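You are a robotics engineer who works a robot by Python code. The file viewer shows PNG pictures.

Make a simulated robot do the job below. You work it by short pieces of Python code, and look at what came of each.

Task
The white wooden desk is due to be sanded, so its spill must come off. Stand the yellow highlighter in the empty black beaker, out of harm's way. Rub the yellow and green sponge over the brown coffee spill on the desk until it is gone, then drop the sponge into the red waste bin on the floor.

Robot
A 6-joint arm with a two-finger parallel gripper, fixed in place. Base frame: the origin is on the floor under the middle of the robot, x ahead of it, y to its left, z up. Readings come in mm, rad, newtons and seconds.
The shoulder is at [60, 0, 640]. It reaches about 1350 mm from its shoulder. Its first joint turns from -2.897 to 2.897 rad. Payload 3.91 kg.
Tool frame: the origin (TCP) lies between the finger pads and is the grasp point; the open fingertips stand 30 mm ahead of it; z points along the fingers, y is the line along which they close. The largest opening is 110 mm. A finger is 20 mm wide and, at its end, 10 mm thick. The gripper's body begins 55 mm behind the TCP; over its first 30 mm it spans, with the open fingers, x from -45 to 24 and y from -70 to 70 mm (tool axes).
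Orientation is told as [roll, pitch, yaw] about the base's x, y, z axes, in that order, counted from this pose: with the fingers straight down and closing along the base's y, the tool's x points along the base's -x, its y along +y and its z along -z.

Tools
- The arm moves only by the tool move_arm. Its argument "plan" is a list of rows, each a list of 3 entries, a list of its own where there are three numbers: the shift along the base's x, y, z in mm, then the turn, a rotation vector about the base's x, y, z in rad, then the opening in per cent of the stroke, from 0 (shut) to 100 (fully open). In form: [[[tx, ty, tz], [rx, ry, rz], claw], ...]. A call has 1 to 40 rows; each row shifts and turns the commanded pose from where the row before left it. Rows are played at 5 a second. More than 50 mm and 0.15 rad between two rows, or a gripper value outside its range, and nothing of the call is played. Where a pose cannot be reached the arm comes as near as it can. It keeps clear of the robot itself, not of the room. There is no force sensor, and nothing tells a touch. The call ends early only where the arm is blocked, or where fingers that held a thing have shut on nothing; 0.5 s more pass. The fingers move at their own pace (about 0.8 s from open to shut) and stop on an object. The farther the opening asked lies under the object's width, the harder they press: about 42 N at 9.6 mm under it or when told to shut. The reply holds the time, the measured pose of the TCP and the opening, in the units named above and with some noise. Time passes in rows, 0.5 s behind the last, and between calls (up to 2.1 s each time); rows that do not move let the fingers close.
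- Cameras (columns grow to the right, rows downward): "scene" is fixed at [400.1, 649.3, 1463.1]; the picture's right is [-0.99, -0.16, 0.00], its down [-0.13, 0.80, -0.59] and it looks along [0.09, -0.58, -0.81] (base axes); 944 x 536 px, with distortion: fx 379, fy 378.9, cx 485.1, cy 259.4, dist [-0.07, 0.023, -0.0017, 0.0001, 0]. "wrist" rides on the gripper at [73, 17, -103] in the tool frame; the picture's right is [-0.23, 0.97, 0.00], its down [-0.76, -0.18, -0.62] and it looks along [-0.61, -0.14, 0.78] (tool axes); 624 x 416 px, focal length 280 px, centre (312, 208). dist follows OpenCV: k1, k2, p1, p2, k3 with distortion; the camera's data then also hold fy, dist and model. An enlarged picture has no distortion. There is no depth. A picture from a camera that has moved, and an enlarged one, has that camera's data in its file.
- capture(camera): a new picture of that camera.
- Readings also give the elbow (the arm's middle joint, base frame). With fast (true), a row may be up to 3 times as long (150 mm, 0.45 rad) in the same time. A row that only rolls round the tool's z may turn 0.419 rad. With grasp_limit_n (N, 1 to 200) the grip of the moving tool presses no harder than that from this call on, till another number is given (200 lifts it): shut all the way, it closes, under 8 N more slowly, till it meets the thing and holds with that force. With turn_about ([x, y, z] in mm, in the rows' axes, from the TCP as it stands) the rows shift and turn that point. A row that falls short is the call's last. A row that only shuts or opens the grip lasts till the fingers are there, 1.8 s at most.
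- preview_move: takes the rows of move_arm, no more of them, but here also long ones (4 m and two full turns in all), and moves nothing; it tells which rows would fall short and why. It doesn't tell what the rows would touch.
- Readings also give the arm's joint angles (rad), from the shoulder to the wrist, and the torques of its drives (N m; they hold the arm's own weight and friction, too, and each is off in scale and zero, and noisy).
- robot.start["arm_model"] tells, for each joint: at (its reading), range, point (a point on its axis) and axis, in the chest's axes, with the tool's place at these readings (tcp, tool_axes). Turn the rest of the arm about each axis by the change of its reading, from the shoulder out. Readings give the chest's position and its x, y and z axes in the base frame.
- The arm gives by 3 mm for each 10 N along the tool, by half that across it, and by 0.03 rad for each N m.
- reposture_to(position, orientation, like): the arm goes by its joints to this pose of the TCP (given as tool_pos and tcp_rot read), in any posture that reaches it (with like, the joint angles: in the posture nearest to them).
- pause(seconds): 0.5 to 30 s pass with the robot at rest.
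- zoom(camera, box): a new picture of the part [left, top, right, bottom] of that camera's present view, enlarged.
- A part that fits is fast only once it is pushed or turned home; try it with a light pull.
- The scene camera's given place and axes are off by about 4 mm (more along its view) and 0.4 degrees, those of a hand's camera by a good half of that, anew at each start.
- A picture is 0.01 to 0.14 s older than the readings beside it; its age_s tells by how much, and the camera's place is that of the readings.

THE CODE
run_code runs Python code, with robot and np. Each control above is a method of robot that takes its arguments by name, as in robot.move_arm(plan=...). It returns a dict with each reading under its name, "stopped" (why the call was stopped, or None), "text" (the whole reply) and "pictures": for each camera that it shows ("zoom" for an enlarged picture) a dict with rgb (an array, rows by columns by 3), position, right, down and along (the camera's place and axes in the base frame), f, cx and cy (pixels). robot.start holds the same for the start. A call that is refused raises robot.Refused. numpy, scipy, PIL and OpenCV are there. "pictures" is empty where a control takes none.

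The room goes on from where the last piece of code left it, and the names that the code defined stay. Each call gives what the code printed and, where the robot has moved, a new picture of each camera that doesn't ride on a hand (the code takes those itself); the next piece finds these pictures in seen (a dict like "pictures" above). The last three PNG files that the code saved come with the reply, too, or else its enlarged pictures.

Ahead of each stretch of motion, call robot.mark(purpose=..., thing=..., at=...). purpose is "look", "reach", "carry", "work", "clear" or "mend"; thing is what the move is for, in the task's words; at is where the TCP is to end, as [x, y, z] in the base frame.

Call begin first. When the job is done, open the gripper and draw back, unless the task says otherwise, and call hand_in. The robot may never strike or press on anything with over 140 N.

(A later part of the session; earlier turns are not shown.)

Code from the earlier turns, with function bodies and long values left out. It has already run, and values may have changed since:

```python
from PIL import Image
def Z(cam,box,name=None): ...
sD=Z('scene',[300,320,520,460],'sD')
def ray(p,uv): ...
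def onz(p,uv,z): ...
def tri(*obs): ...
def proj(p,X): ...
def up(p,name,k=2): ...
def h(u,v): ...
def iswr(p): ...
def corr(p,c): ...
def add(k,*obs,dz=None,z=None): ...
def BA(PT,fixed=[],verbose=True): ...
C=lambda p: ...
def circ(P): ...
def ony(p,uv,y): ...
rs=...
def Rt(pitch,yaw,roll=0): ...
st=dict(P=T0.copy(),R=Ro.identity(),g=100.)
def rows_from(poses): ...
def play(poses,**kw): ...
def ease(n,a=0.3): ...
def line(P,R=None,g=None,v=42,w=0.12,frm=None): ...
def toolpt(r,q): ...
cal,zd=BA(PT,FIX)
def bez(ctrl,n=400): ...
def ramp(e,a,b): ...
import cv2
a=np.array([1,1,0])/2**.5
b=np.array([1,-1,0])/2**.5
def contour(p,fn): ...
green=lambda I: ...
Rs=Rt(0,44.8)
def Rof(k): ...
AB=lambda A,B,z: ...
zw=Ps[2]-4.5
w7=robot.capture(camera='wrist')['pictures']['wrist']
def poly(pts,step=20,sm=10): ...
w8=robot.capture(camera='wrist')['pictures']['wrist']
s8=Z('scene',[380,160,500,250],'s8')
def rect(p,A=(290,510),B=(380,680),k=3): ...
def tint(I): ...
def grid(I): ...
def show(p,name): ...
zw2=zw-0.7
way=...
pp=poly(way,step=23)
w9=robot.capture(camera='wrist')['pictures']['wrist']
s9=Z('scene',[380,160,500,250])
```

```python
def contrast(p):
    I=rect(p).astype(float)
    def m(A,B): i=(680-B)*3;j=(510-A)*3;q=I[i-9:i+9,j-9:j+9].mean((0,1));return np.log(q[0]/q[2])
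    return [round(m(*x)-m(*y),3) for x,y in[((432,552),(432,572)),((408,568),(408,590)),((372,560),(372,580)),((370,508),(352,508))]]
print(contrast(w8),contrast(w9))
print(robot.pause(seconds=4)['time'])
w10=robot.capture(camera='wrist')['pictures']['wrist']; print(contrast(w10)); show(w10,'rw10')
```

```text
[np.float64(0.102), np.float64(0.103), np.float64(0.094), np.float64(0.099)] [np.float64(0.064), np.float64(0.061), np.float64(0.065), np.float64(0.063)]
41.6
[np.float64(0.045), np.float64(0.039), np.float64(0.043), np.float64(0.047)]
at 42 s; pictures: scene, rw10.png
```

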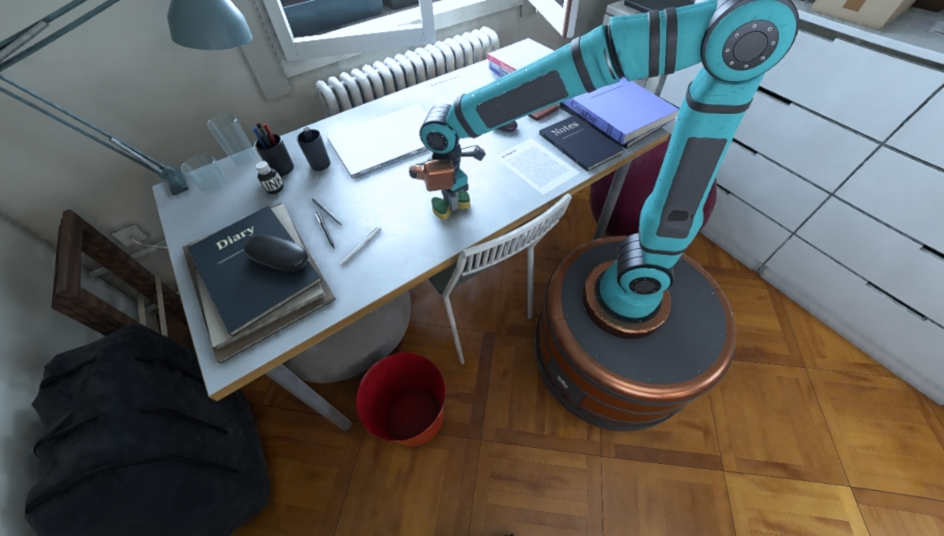

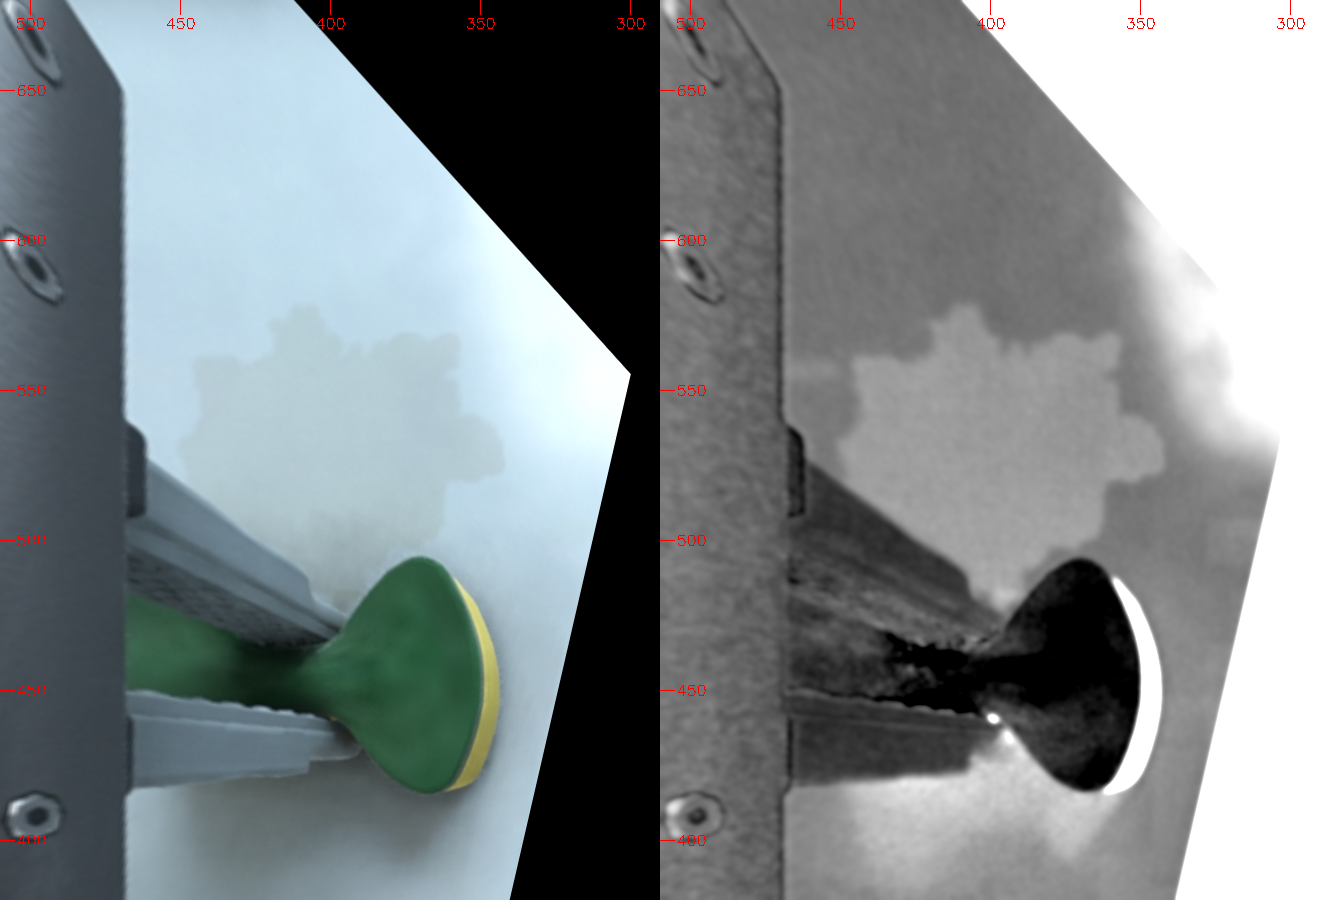

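```python
print(robot.pause(seconds=9)['time'])
w11=robot.capture(camera='wrist')['pictures']['wrist']; print(contrast(w11)); show(w11,'rw11')
binc=circ([onz(C(sD),uv,278) for uv in rs]); bc=np.r_[binc[0],0]; print(binc,bc@a,bc@b)
X=onz(C(sD),(238,400),0);print('desk foot',X,X@a,X@b)
Pd=AB(bc@a,215,380)
P0_=st['P']
f,Ln=bez([P0_,P0_+[0,0,150],AB(600,380,930),AB(720,150,950),AB(745,160,800),AB(745,190,600),Pd])
ps=[(f(e),Rs,0) for e in ease(28,0.2)]
def box(x,y,z): return np.array([[i,j,k] for i in np.linspace(*x,7) for j in np.linspace(*y,7) for k in np.linspace(*z,5)])
H=np.vstack([box((-53,53),(-33,33),(-41,-8)),box((-24,45),(-70,70),(55,100)),box((0,110),(-80,110),(65,160)),box((-98,-50),(-5,40),(80,130)),box((-55,55),(-55,55),(100,260))])
def dist(Q,lo,hi): return np.linalg.norm(np.maximum(0,np.maximum(np.array(lo)-Q,Q-np.array(hi))),axis=1).min()
for p,r,g in ps:
    W=p+r.apply(H);Q=np.c_[W@a,W@b,W[:,2]]
    print(round(p@a),round(p@b),round(p[2]),'desk',round(dist(Q,(-400,310,660),(1053,1046,zd))),'chair',round(dist(Q,(50,235,0),(490,330,800))),'books',round(dist(Q,(750,360,zd),(1020,700,830))))
rows=rows_from(ps); print(max(np.linalg.norm(r[0]) for r in rows)); print(robot.preview_move(plan=rows)['text'])
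```

```text
50.6
[np.float64(0.016), np.float64(0.011), np.float64(0.012), np.float64(0.016)]
(array([715.9, 337.9]), np.float64(138.1), np.float64(0.6)) 745.188165279449 267.3125678002914
desk foot [961.1 413.5   0. ] 971.9198839875727 387.21214019632436
395 445 781 desk 0 chair 46 books 245
397 444 796 desk 16 chair 62 books 245
404 442 820 desk 40 chair 78 books 242
420 434 846 desk 66 chair 71 books 234
446 420 869 desk 89 chair 64 books 220
475 402 885 desk 105 chair 59 books 204
506 381 896 desk 116 chair 58 books 188
536 358 902 desk 121 chair 61 books 164
566 333 903 desk 122 chair 66 books 135
595 308 899 desk 119 chair 78 books 108
623 283 891 desk 110 chair 94 books 89
649 259 877 desk 98 chair 112 books 84
672 236 856 desk 86 chair 130 books 94
692 218 829 desk 76 chair 149 books 89
708 204 796 desk 75 chair 145 books 82
720 195 761 desk 82 chair 143 books 85
729 190 723 desk 63 chair 146 books 90
734 188 685 desk 43 chair 153 books 92
739 188 647 desk 41 chair 156 books 91
741 190 609 desk 39 chair 158 books 89
743 193 570 desk 36 chair 159 books 87
744 197 532 desk 32 chair 160 books 95
745 202 494 desk 29 chair 159 books 103
745 206 457 desk 49 chair 159 books 101
745 210 425 desk 45 chair 158 books 109
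745 213 401 desk 42 chair 158 books 121
745 214 385 desk 43 chair 158 books 131
745 215 380 desk 45 chair 158 books 134
38.601197728727115
every row is in reach
at 51 s; pictures: scene, rw11.png
```

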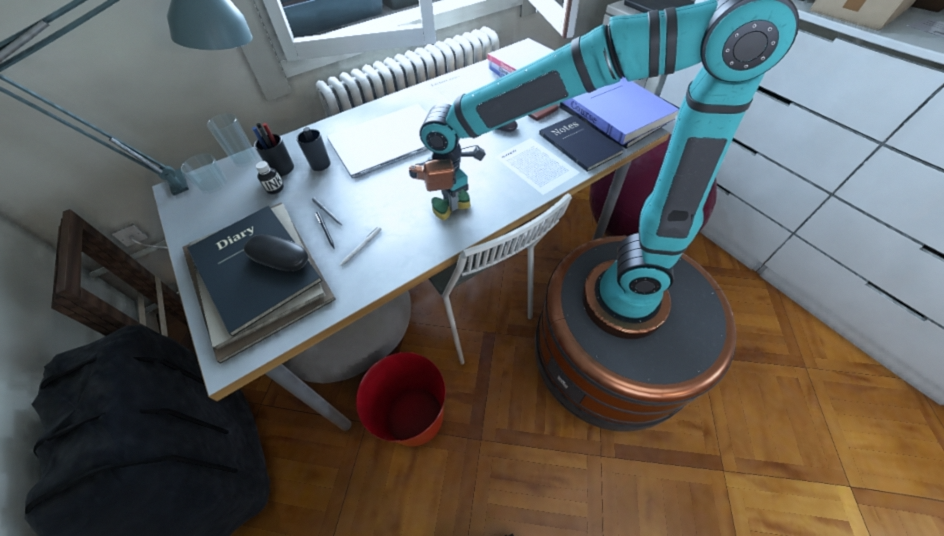

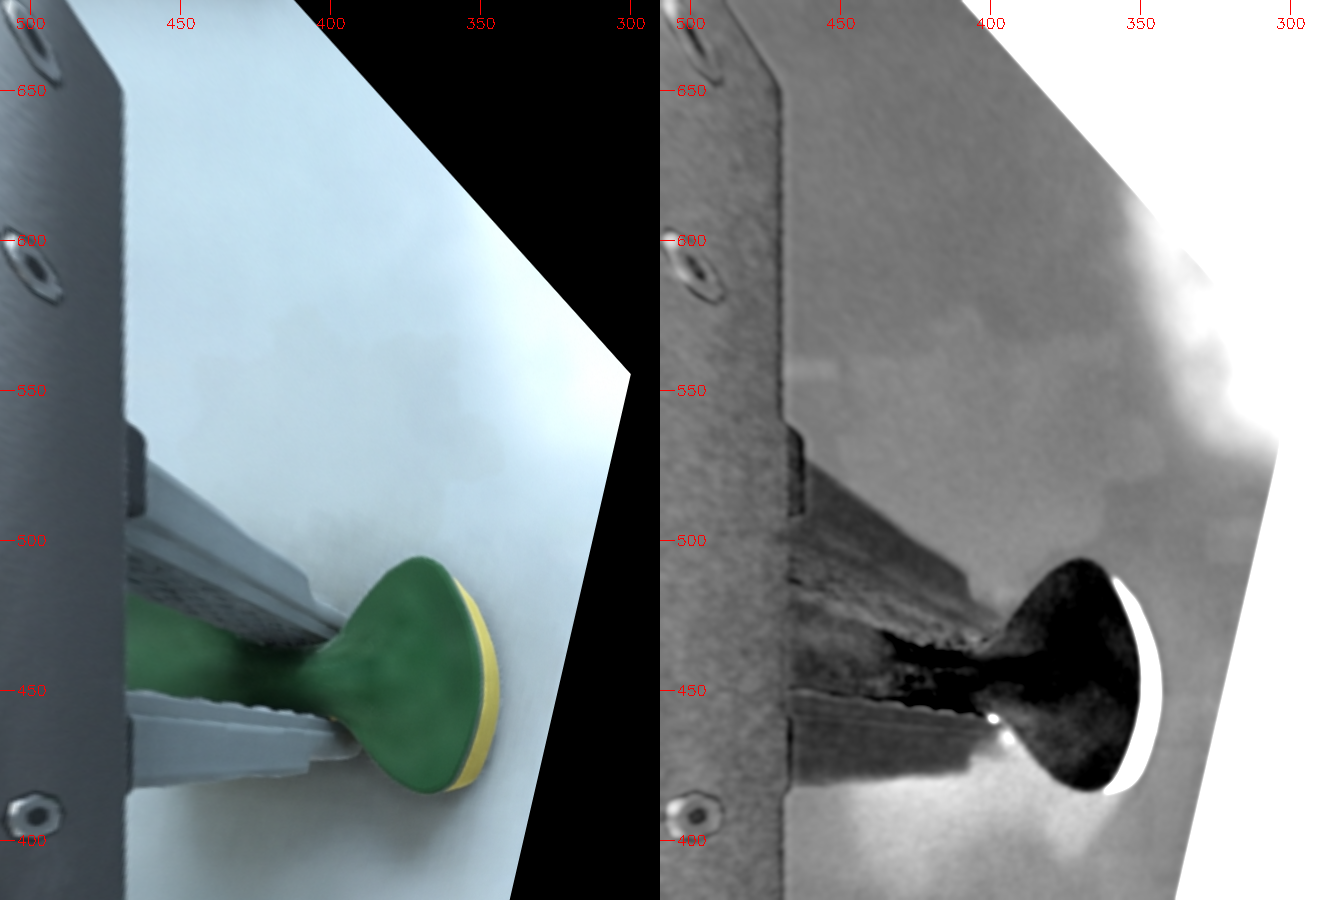

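```python
def tint2(I,k=2500):
    F=cv2.GaussianBlur(I.astype(np.float32),(0,0),2.5)+1; t=np.log(F[...,0]/F[...,2]); m=np.median(t[270:330,140:200])
    return np.repeat(np.clip(110+(t-m)*k,0,255).astype(np.uint8)[...,None],3,2)
w12=Z('wrist',[0,0,420,280])
Image.fromarray(np.hstack([grid(tint2(rect(p))) for p in(w7,w12)])).save('cmp.png')
up(w12,'w12')
```

```text
None (416, 624, 3) 416.7 463.5 309.0 [532.5 -74.7 880.9]
at 51 s; pictures: cmp.png, w12.png
```

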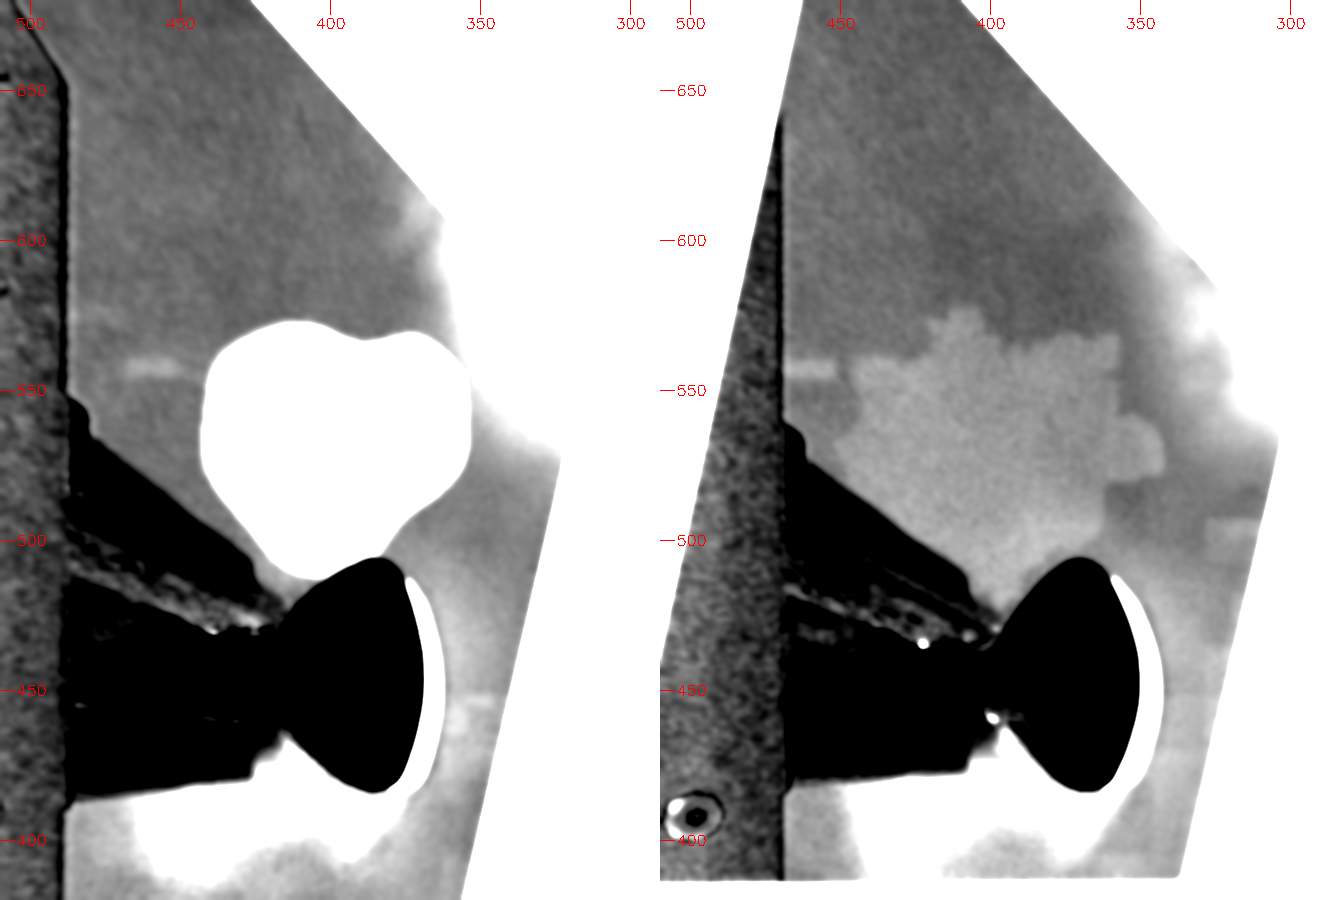

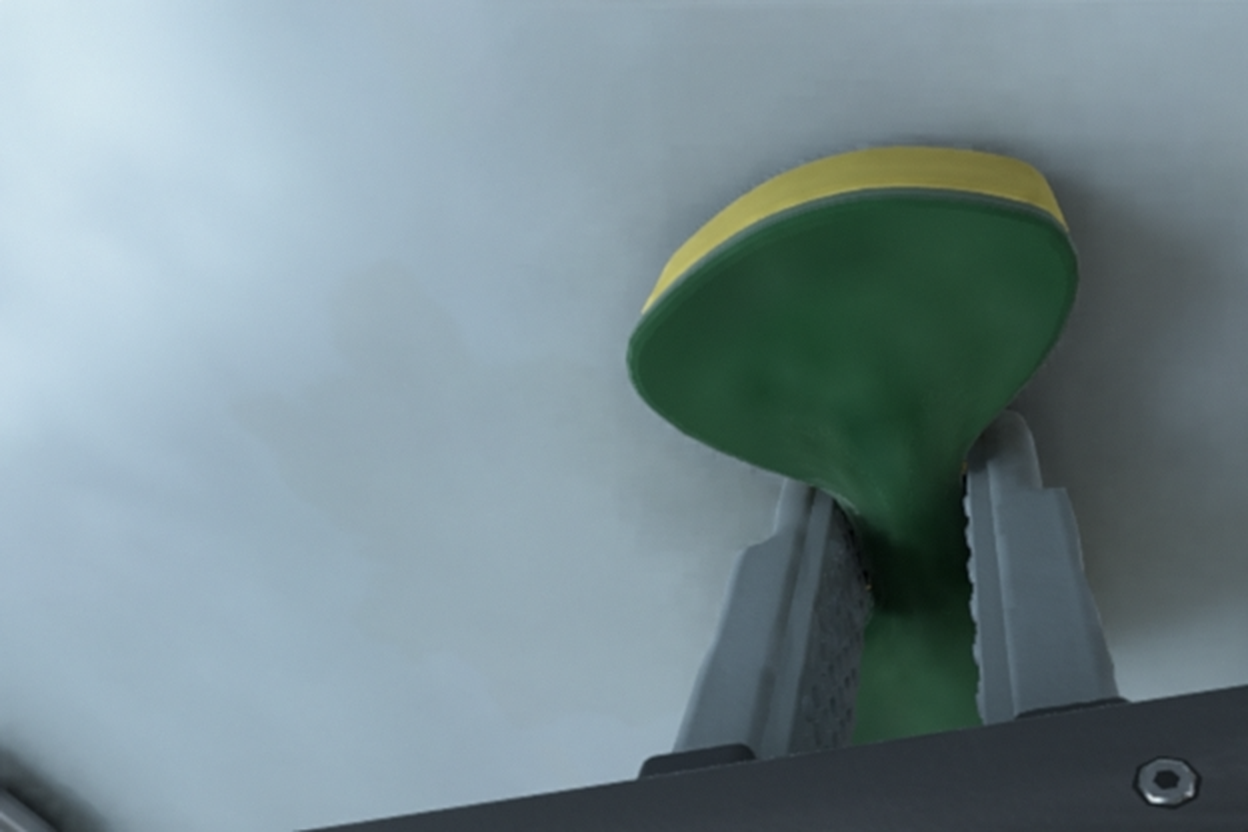

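```python
robot.mark(purpose='carry',thing='yellow and green sponge',at=[float(v) for v in Pd])
r13=play(ps)
w13=robot.capture(camera='wrist')['pictures']['wrist']; up(w13,'w13')
s13=Z('scene',[370,160,500,260],'s13'); show(s13,'rs13')
```

```text
time: 56.8
tool_pos: [678.8, 375.1, 381.5]
tcp_rot: [-0.002, 0.003, 0.784]
finger_gap: 19.5
joint angles: [-0.546, 0.723, 0.0, 1.937, -0.005, 0.478, -0.232]
joint torques: [-0.75, -56.24, -0.07, -11.13, -0.04, -0.12, -0.06]
elbow: [424.6, 221.6, 1056.6]
joints allow a turn about the tool's z of: [3.142, -2.793]
chest position: [62.4, 1.9, 638.6]
chest axes: [[1.0, 0.0, -0.0048], [0.0, 1.0, -0.0023], [0.0048, 0.0023, 1.0]]
cmd [679.  374.9 380. ] [0.0, 0.0, 0.782] stopped None
s13 (536, 944, 3) 2010.5 740.5 531.9 [ 400.1  649.3 1463.1]
at 57 s; pictures: scene, w13.png, s13.png, rs13.png
```

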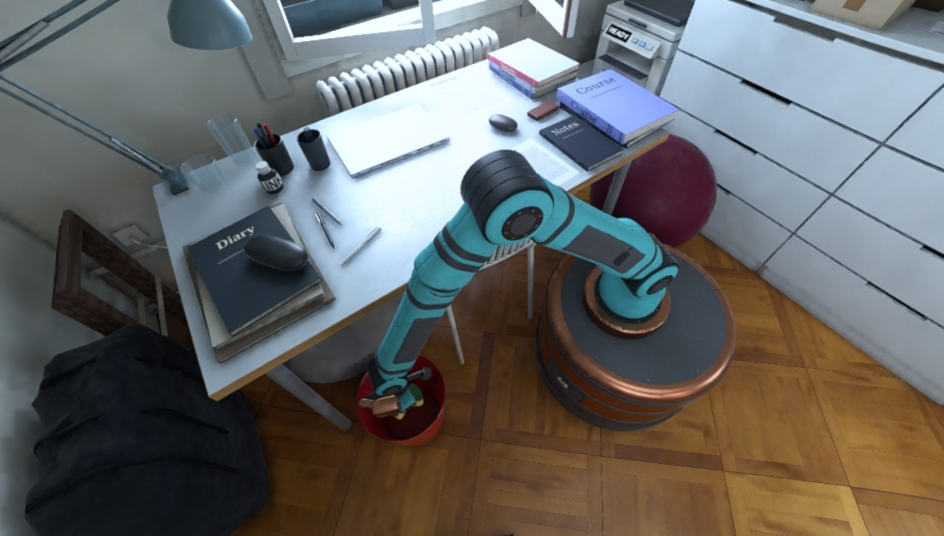

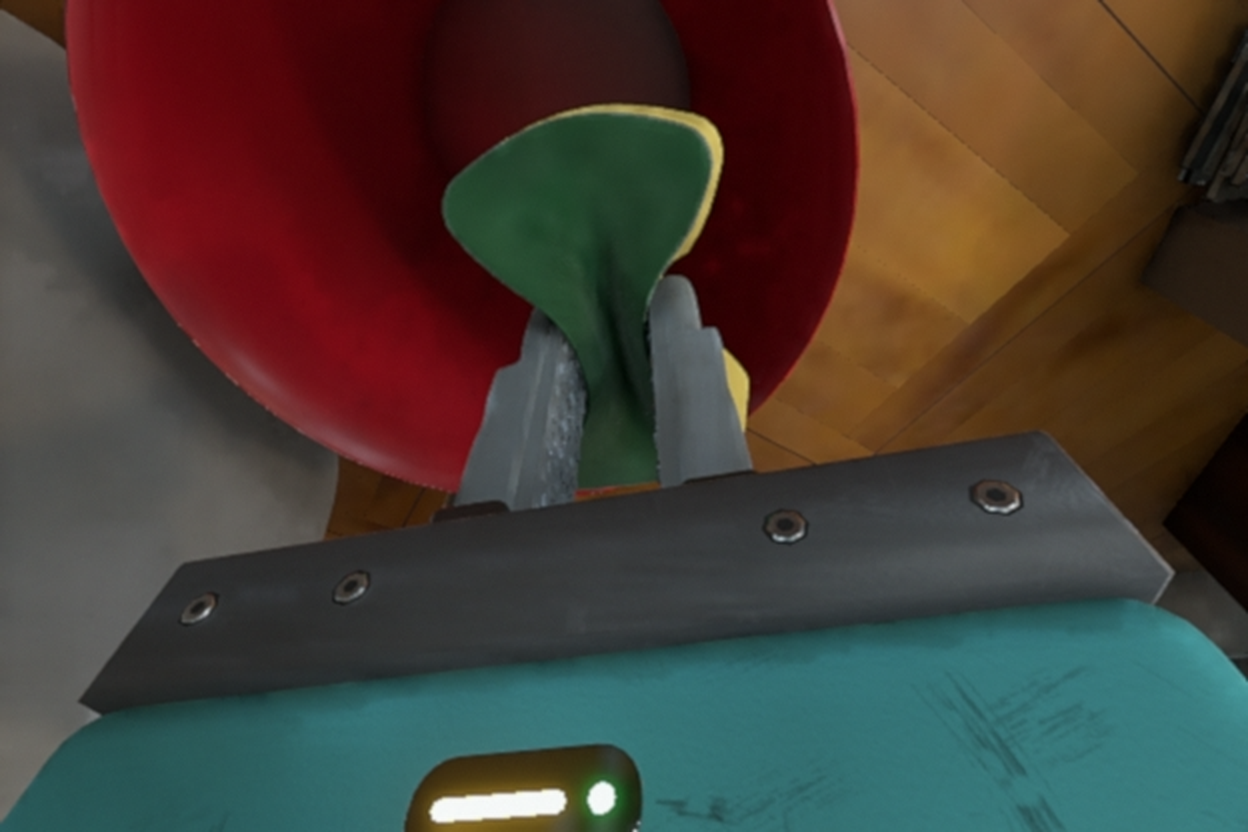

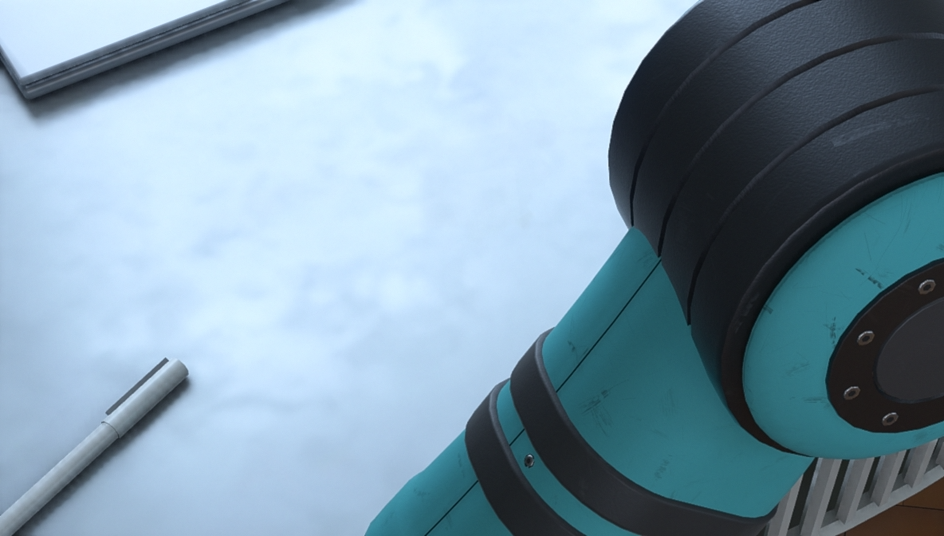

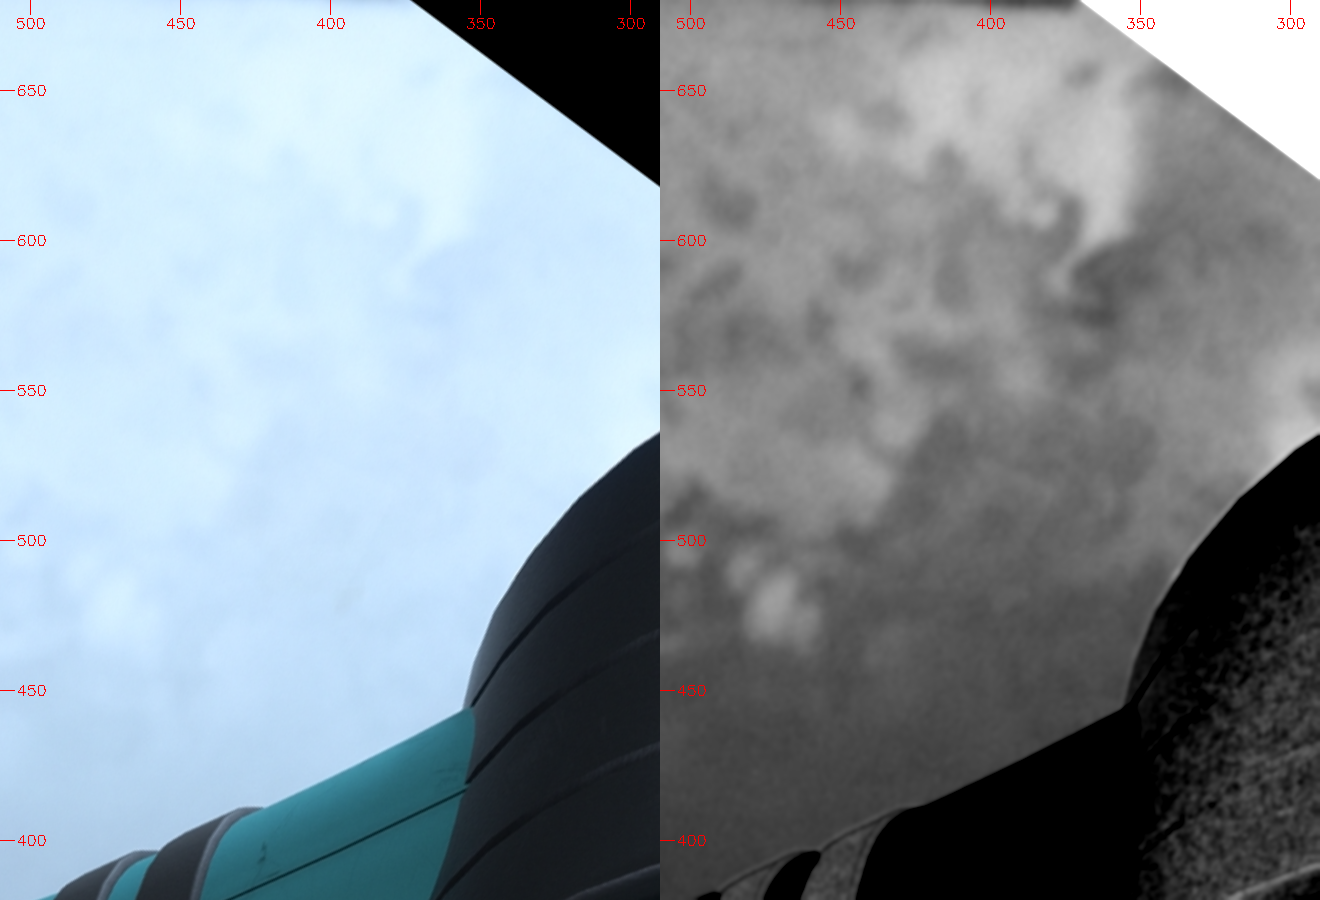

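```python
Pend=AB(720,150,620)
robot.mark(purpose='clear',thing='yellow and green sponge',at=[float(v) for v in Pend])
r14=play([(Pd,Rs,100)])
w14=robot.capture(camera='wrist')['pictures']['wrist']; up(w14,'w14')
```

```text
time: 57.8
tool_pos: [678.6, 374.8, 381.7]
tcp_rot: [0.005, 0.001, 0.781]
finger_gap: 109.8
joint angles: [-0.545, 0.723, 0.0, 1.937, 0.007, 0.478, -0.244]
joint torques: [0.06, -55.29, -0.13, -11.58, 0.08, 0.04, -0.1]
elbow: [426.6, 224.4, 1052.7]
joints allow a turn about the tool's z of: [3.142, -2.793]
chest position: [62.4, 1.9, 638.6]
chest axes: [[1.0, 0.0, -0.0048], [0.0, 1.0, -0.0023], [0.0048, 0.0023, 1.0]]
cmd [679.  374.9 380. ] [0.0, 0.0, 0.782] stopped None
at 58 s; pictures: scene, w14.png
```

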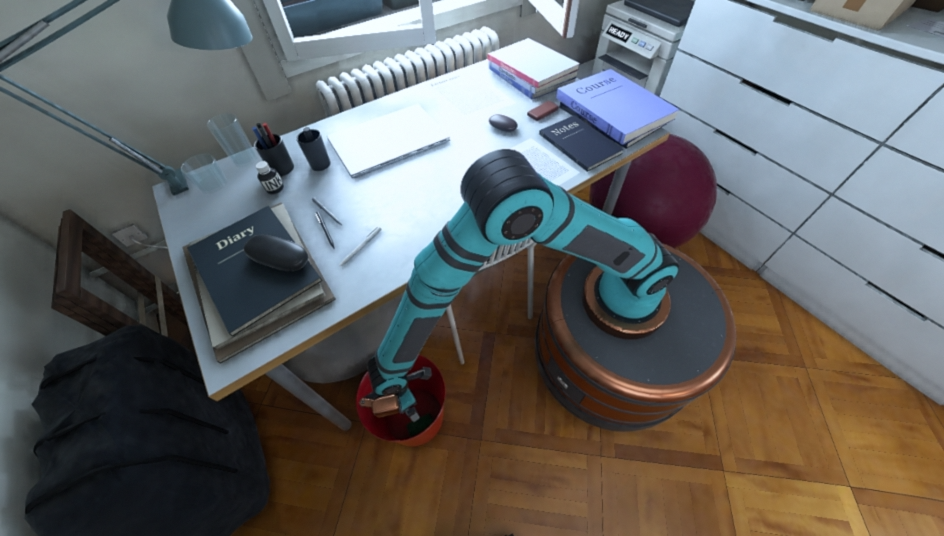

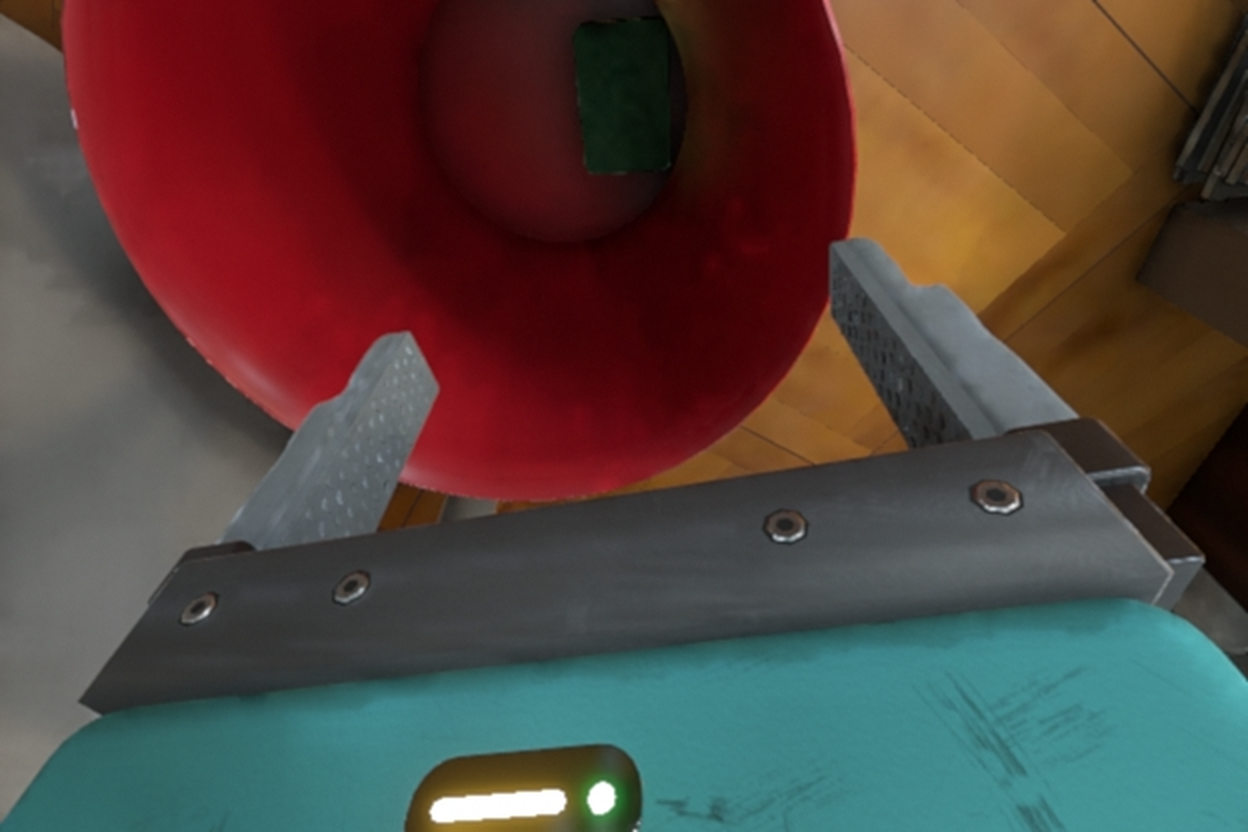

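```python
r15=play(line(Pend,v=38))
sE=Z('scene',[230,100,470,280],'sE')
sE2=Z('scene',[300,320,520,460],'sE2')
wE2=robot.capture(camera='wrist')['pictures']['wrist']; up(wE2,'wE2')
```

```text
time: 60.6
tool_pos: [615.6, 404.4, 621.0]
tcp_rot: [0.004, 0.003, 0.782]
finger_gap: 109.8
joint angles: [-0.628, 0.372, 0.0, 1.967, 0.005, 0.801, -0.157]
joint torques: [0.27, -44.26, -0.22, -16.46, 0.02, 0.05, -0.11]
elbow: [268.0, 150.9, 1174.8]
joints allow a turn about the tool's z of: [3.142, -2.793]
chest position: [62.1, 0.7, 639.7]
chest axes: [[1.0, 0.0, -0.0038], [0.0, 1.0, -0.0021], [0.0038, 0.0021, 1.0]]
cmd [615.2 403.1 620. ] [0.0, 0.0, 0.782] stopped None
sE (536, 944, 3) 1089.4 873.8 473.8 [ 400.1  649.3 1463.1]
sE2 (536, 944, 3) 1378.4 755.5 -221.2 [ 400.1  649.3 1463.1]
at 61 s; pictures: scene, sE.png, sE2.png, wE2.png
```

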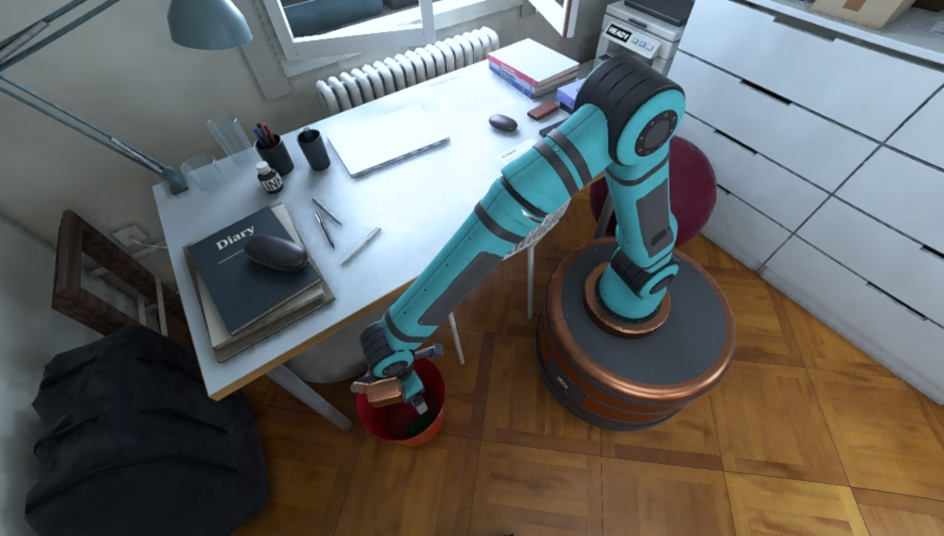

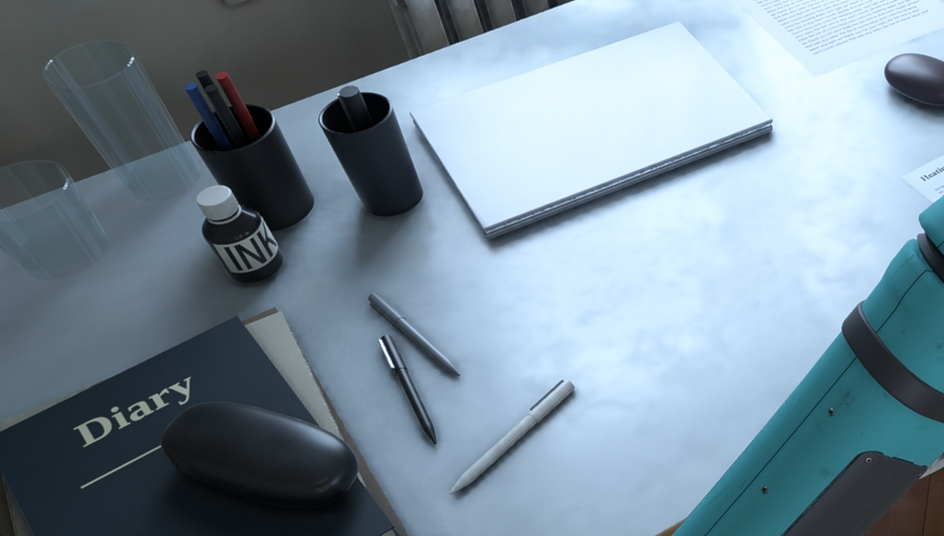

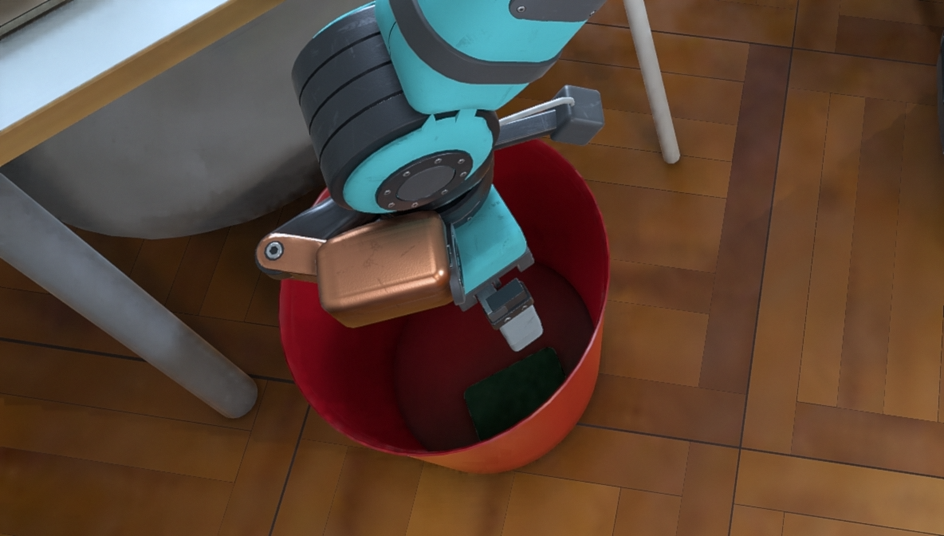

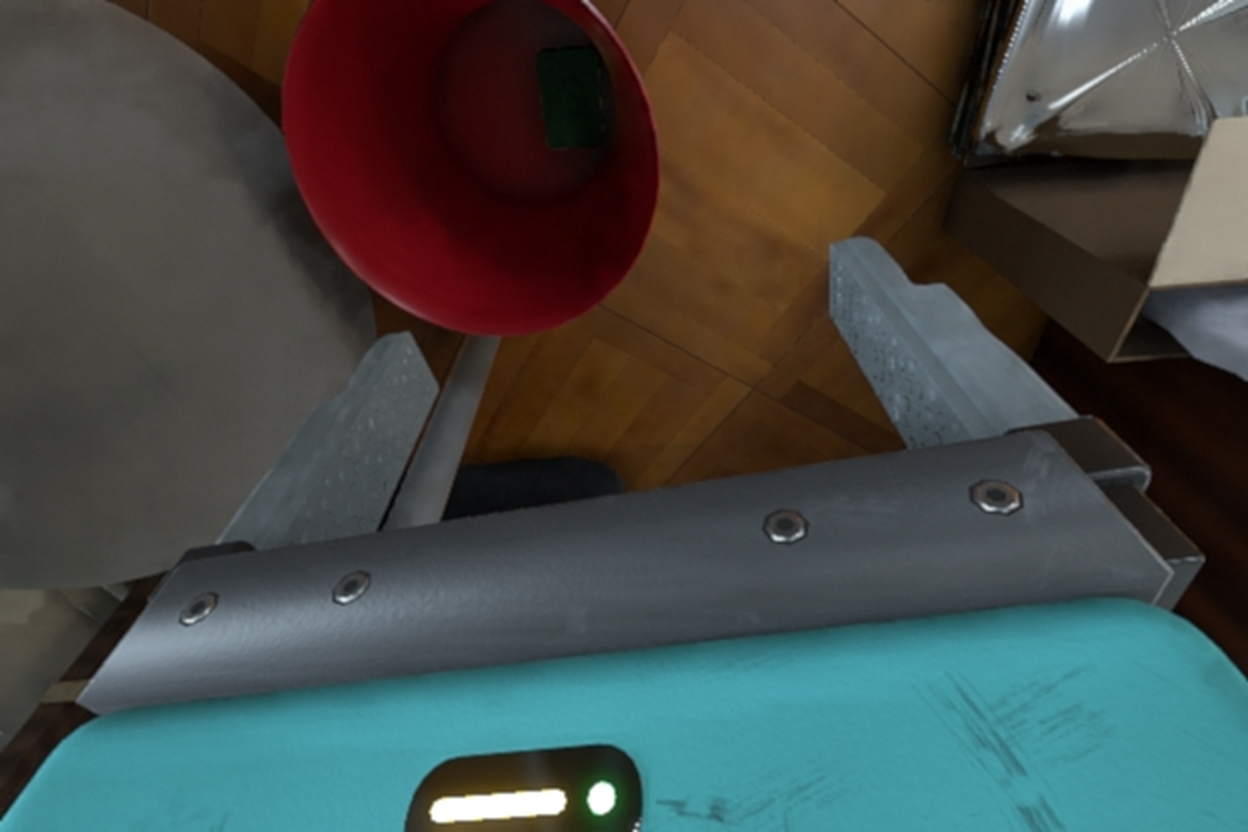

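Request:
hand_in()

```text
Handed in.
```

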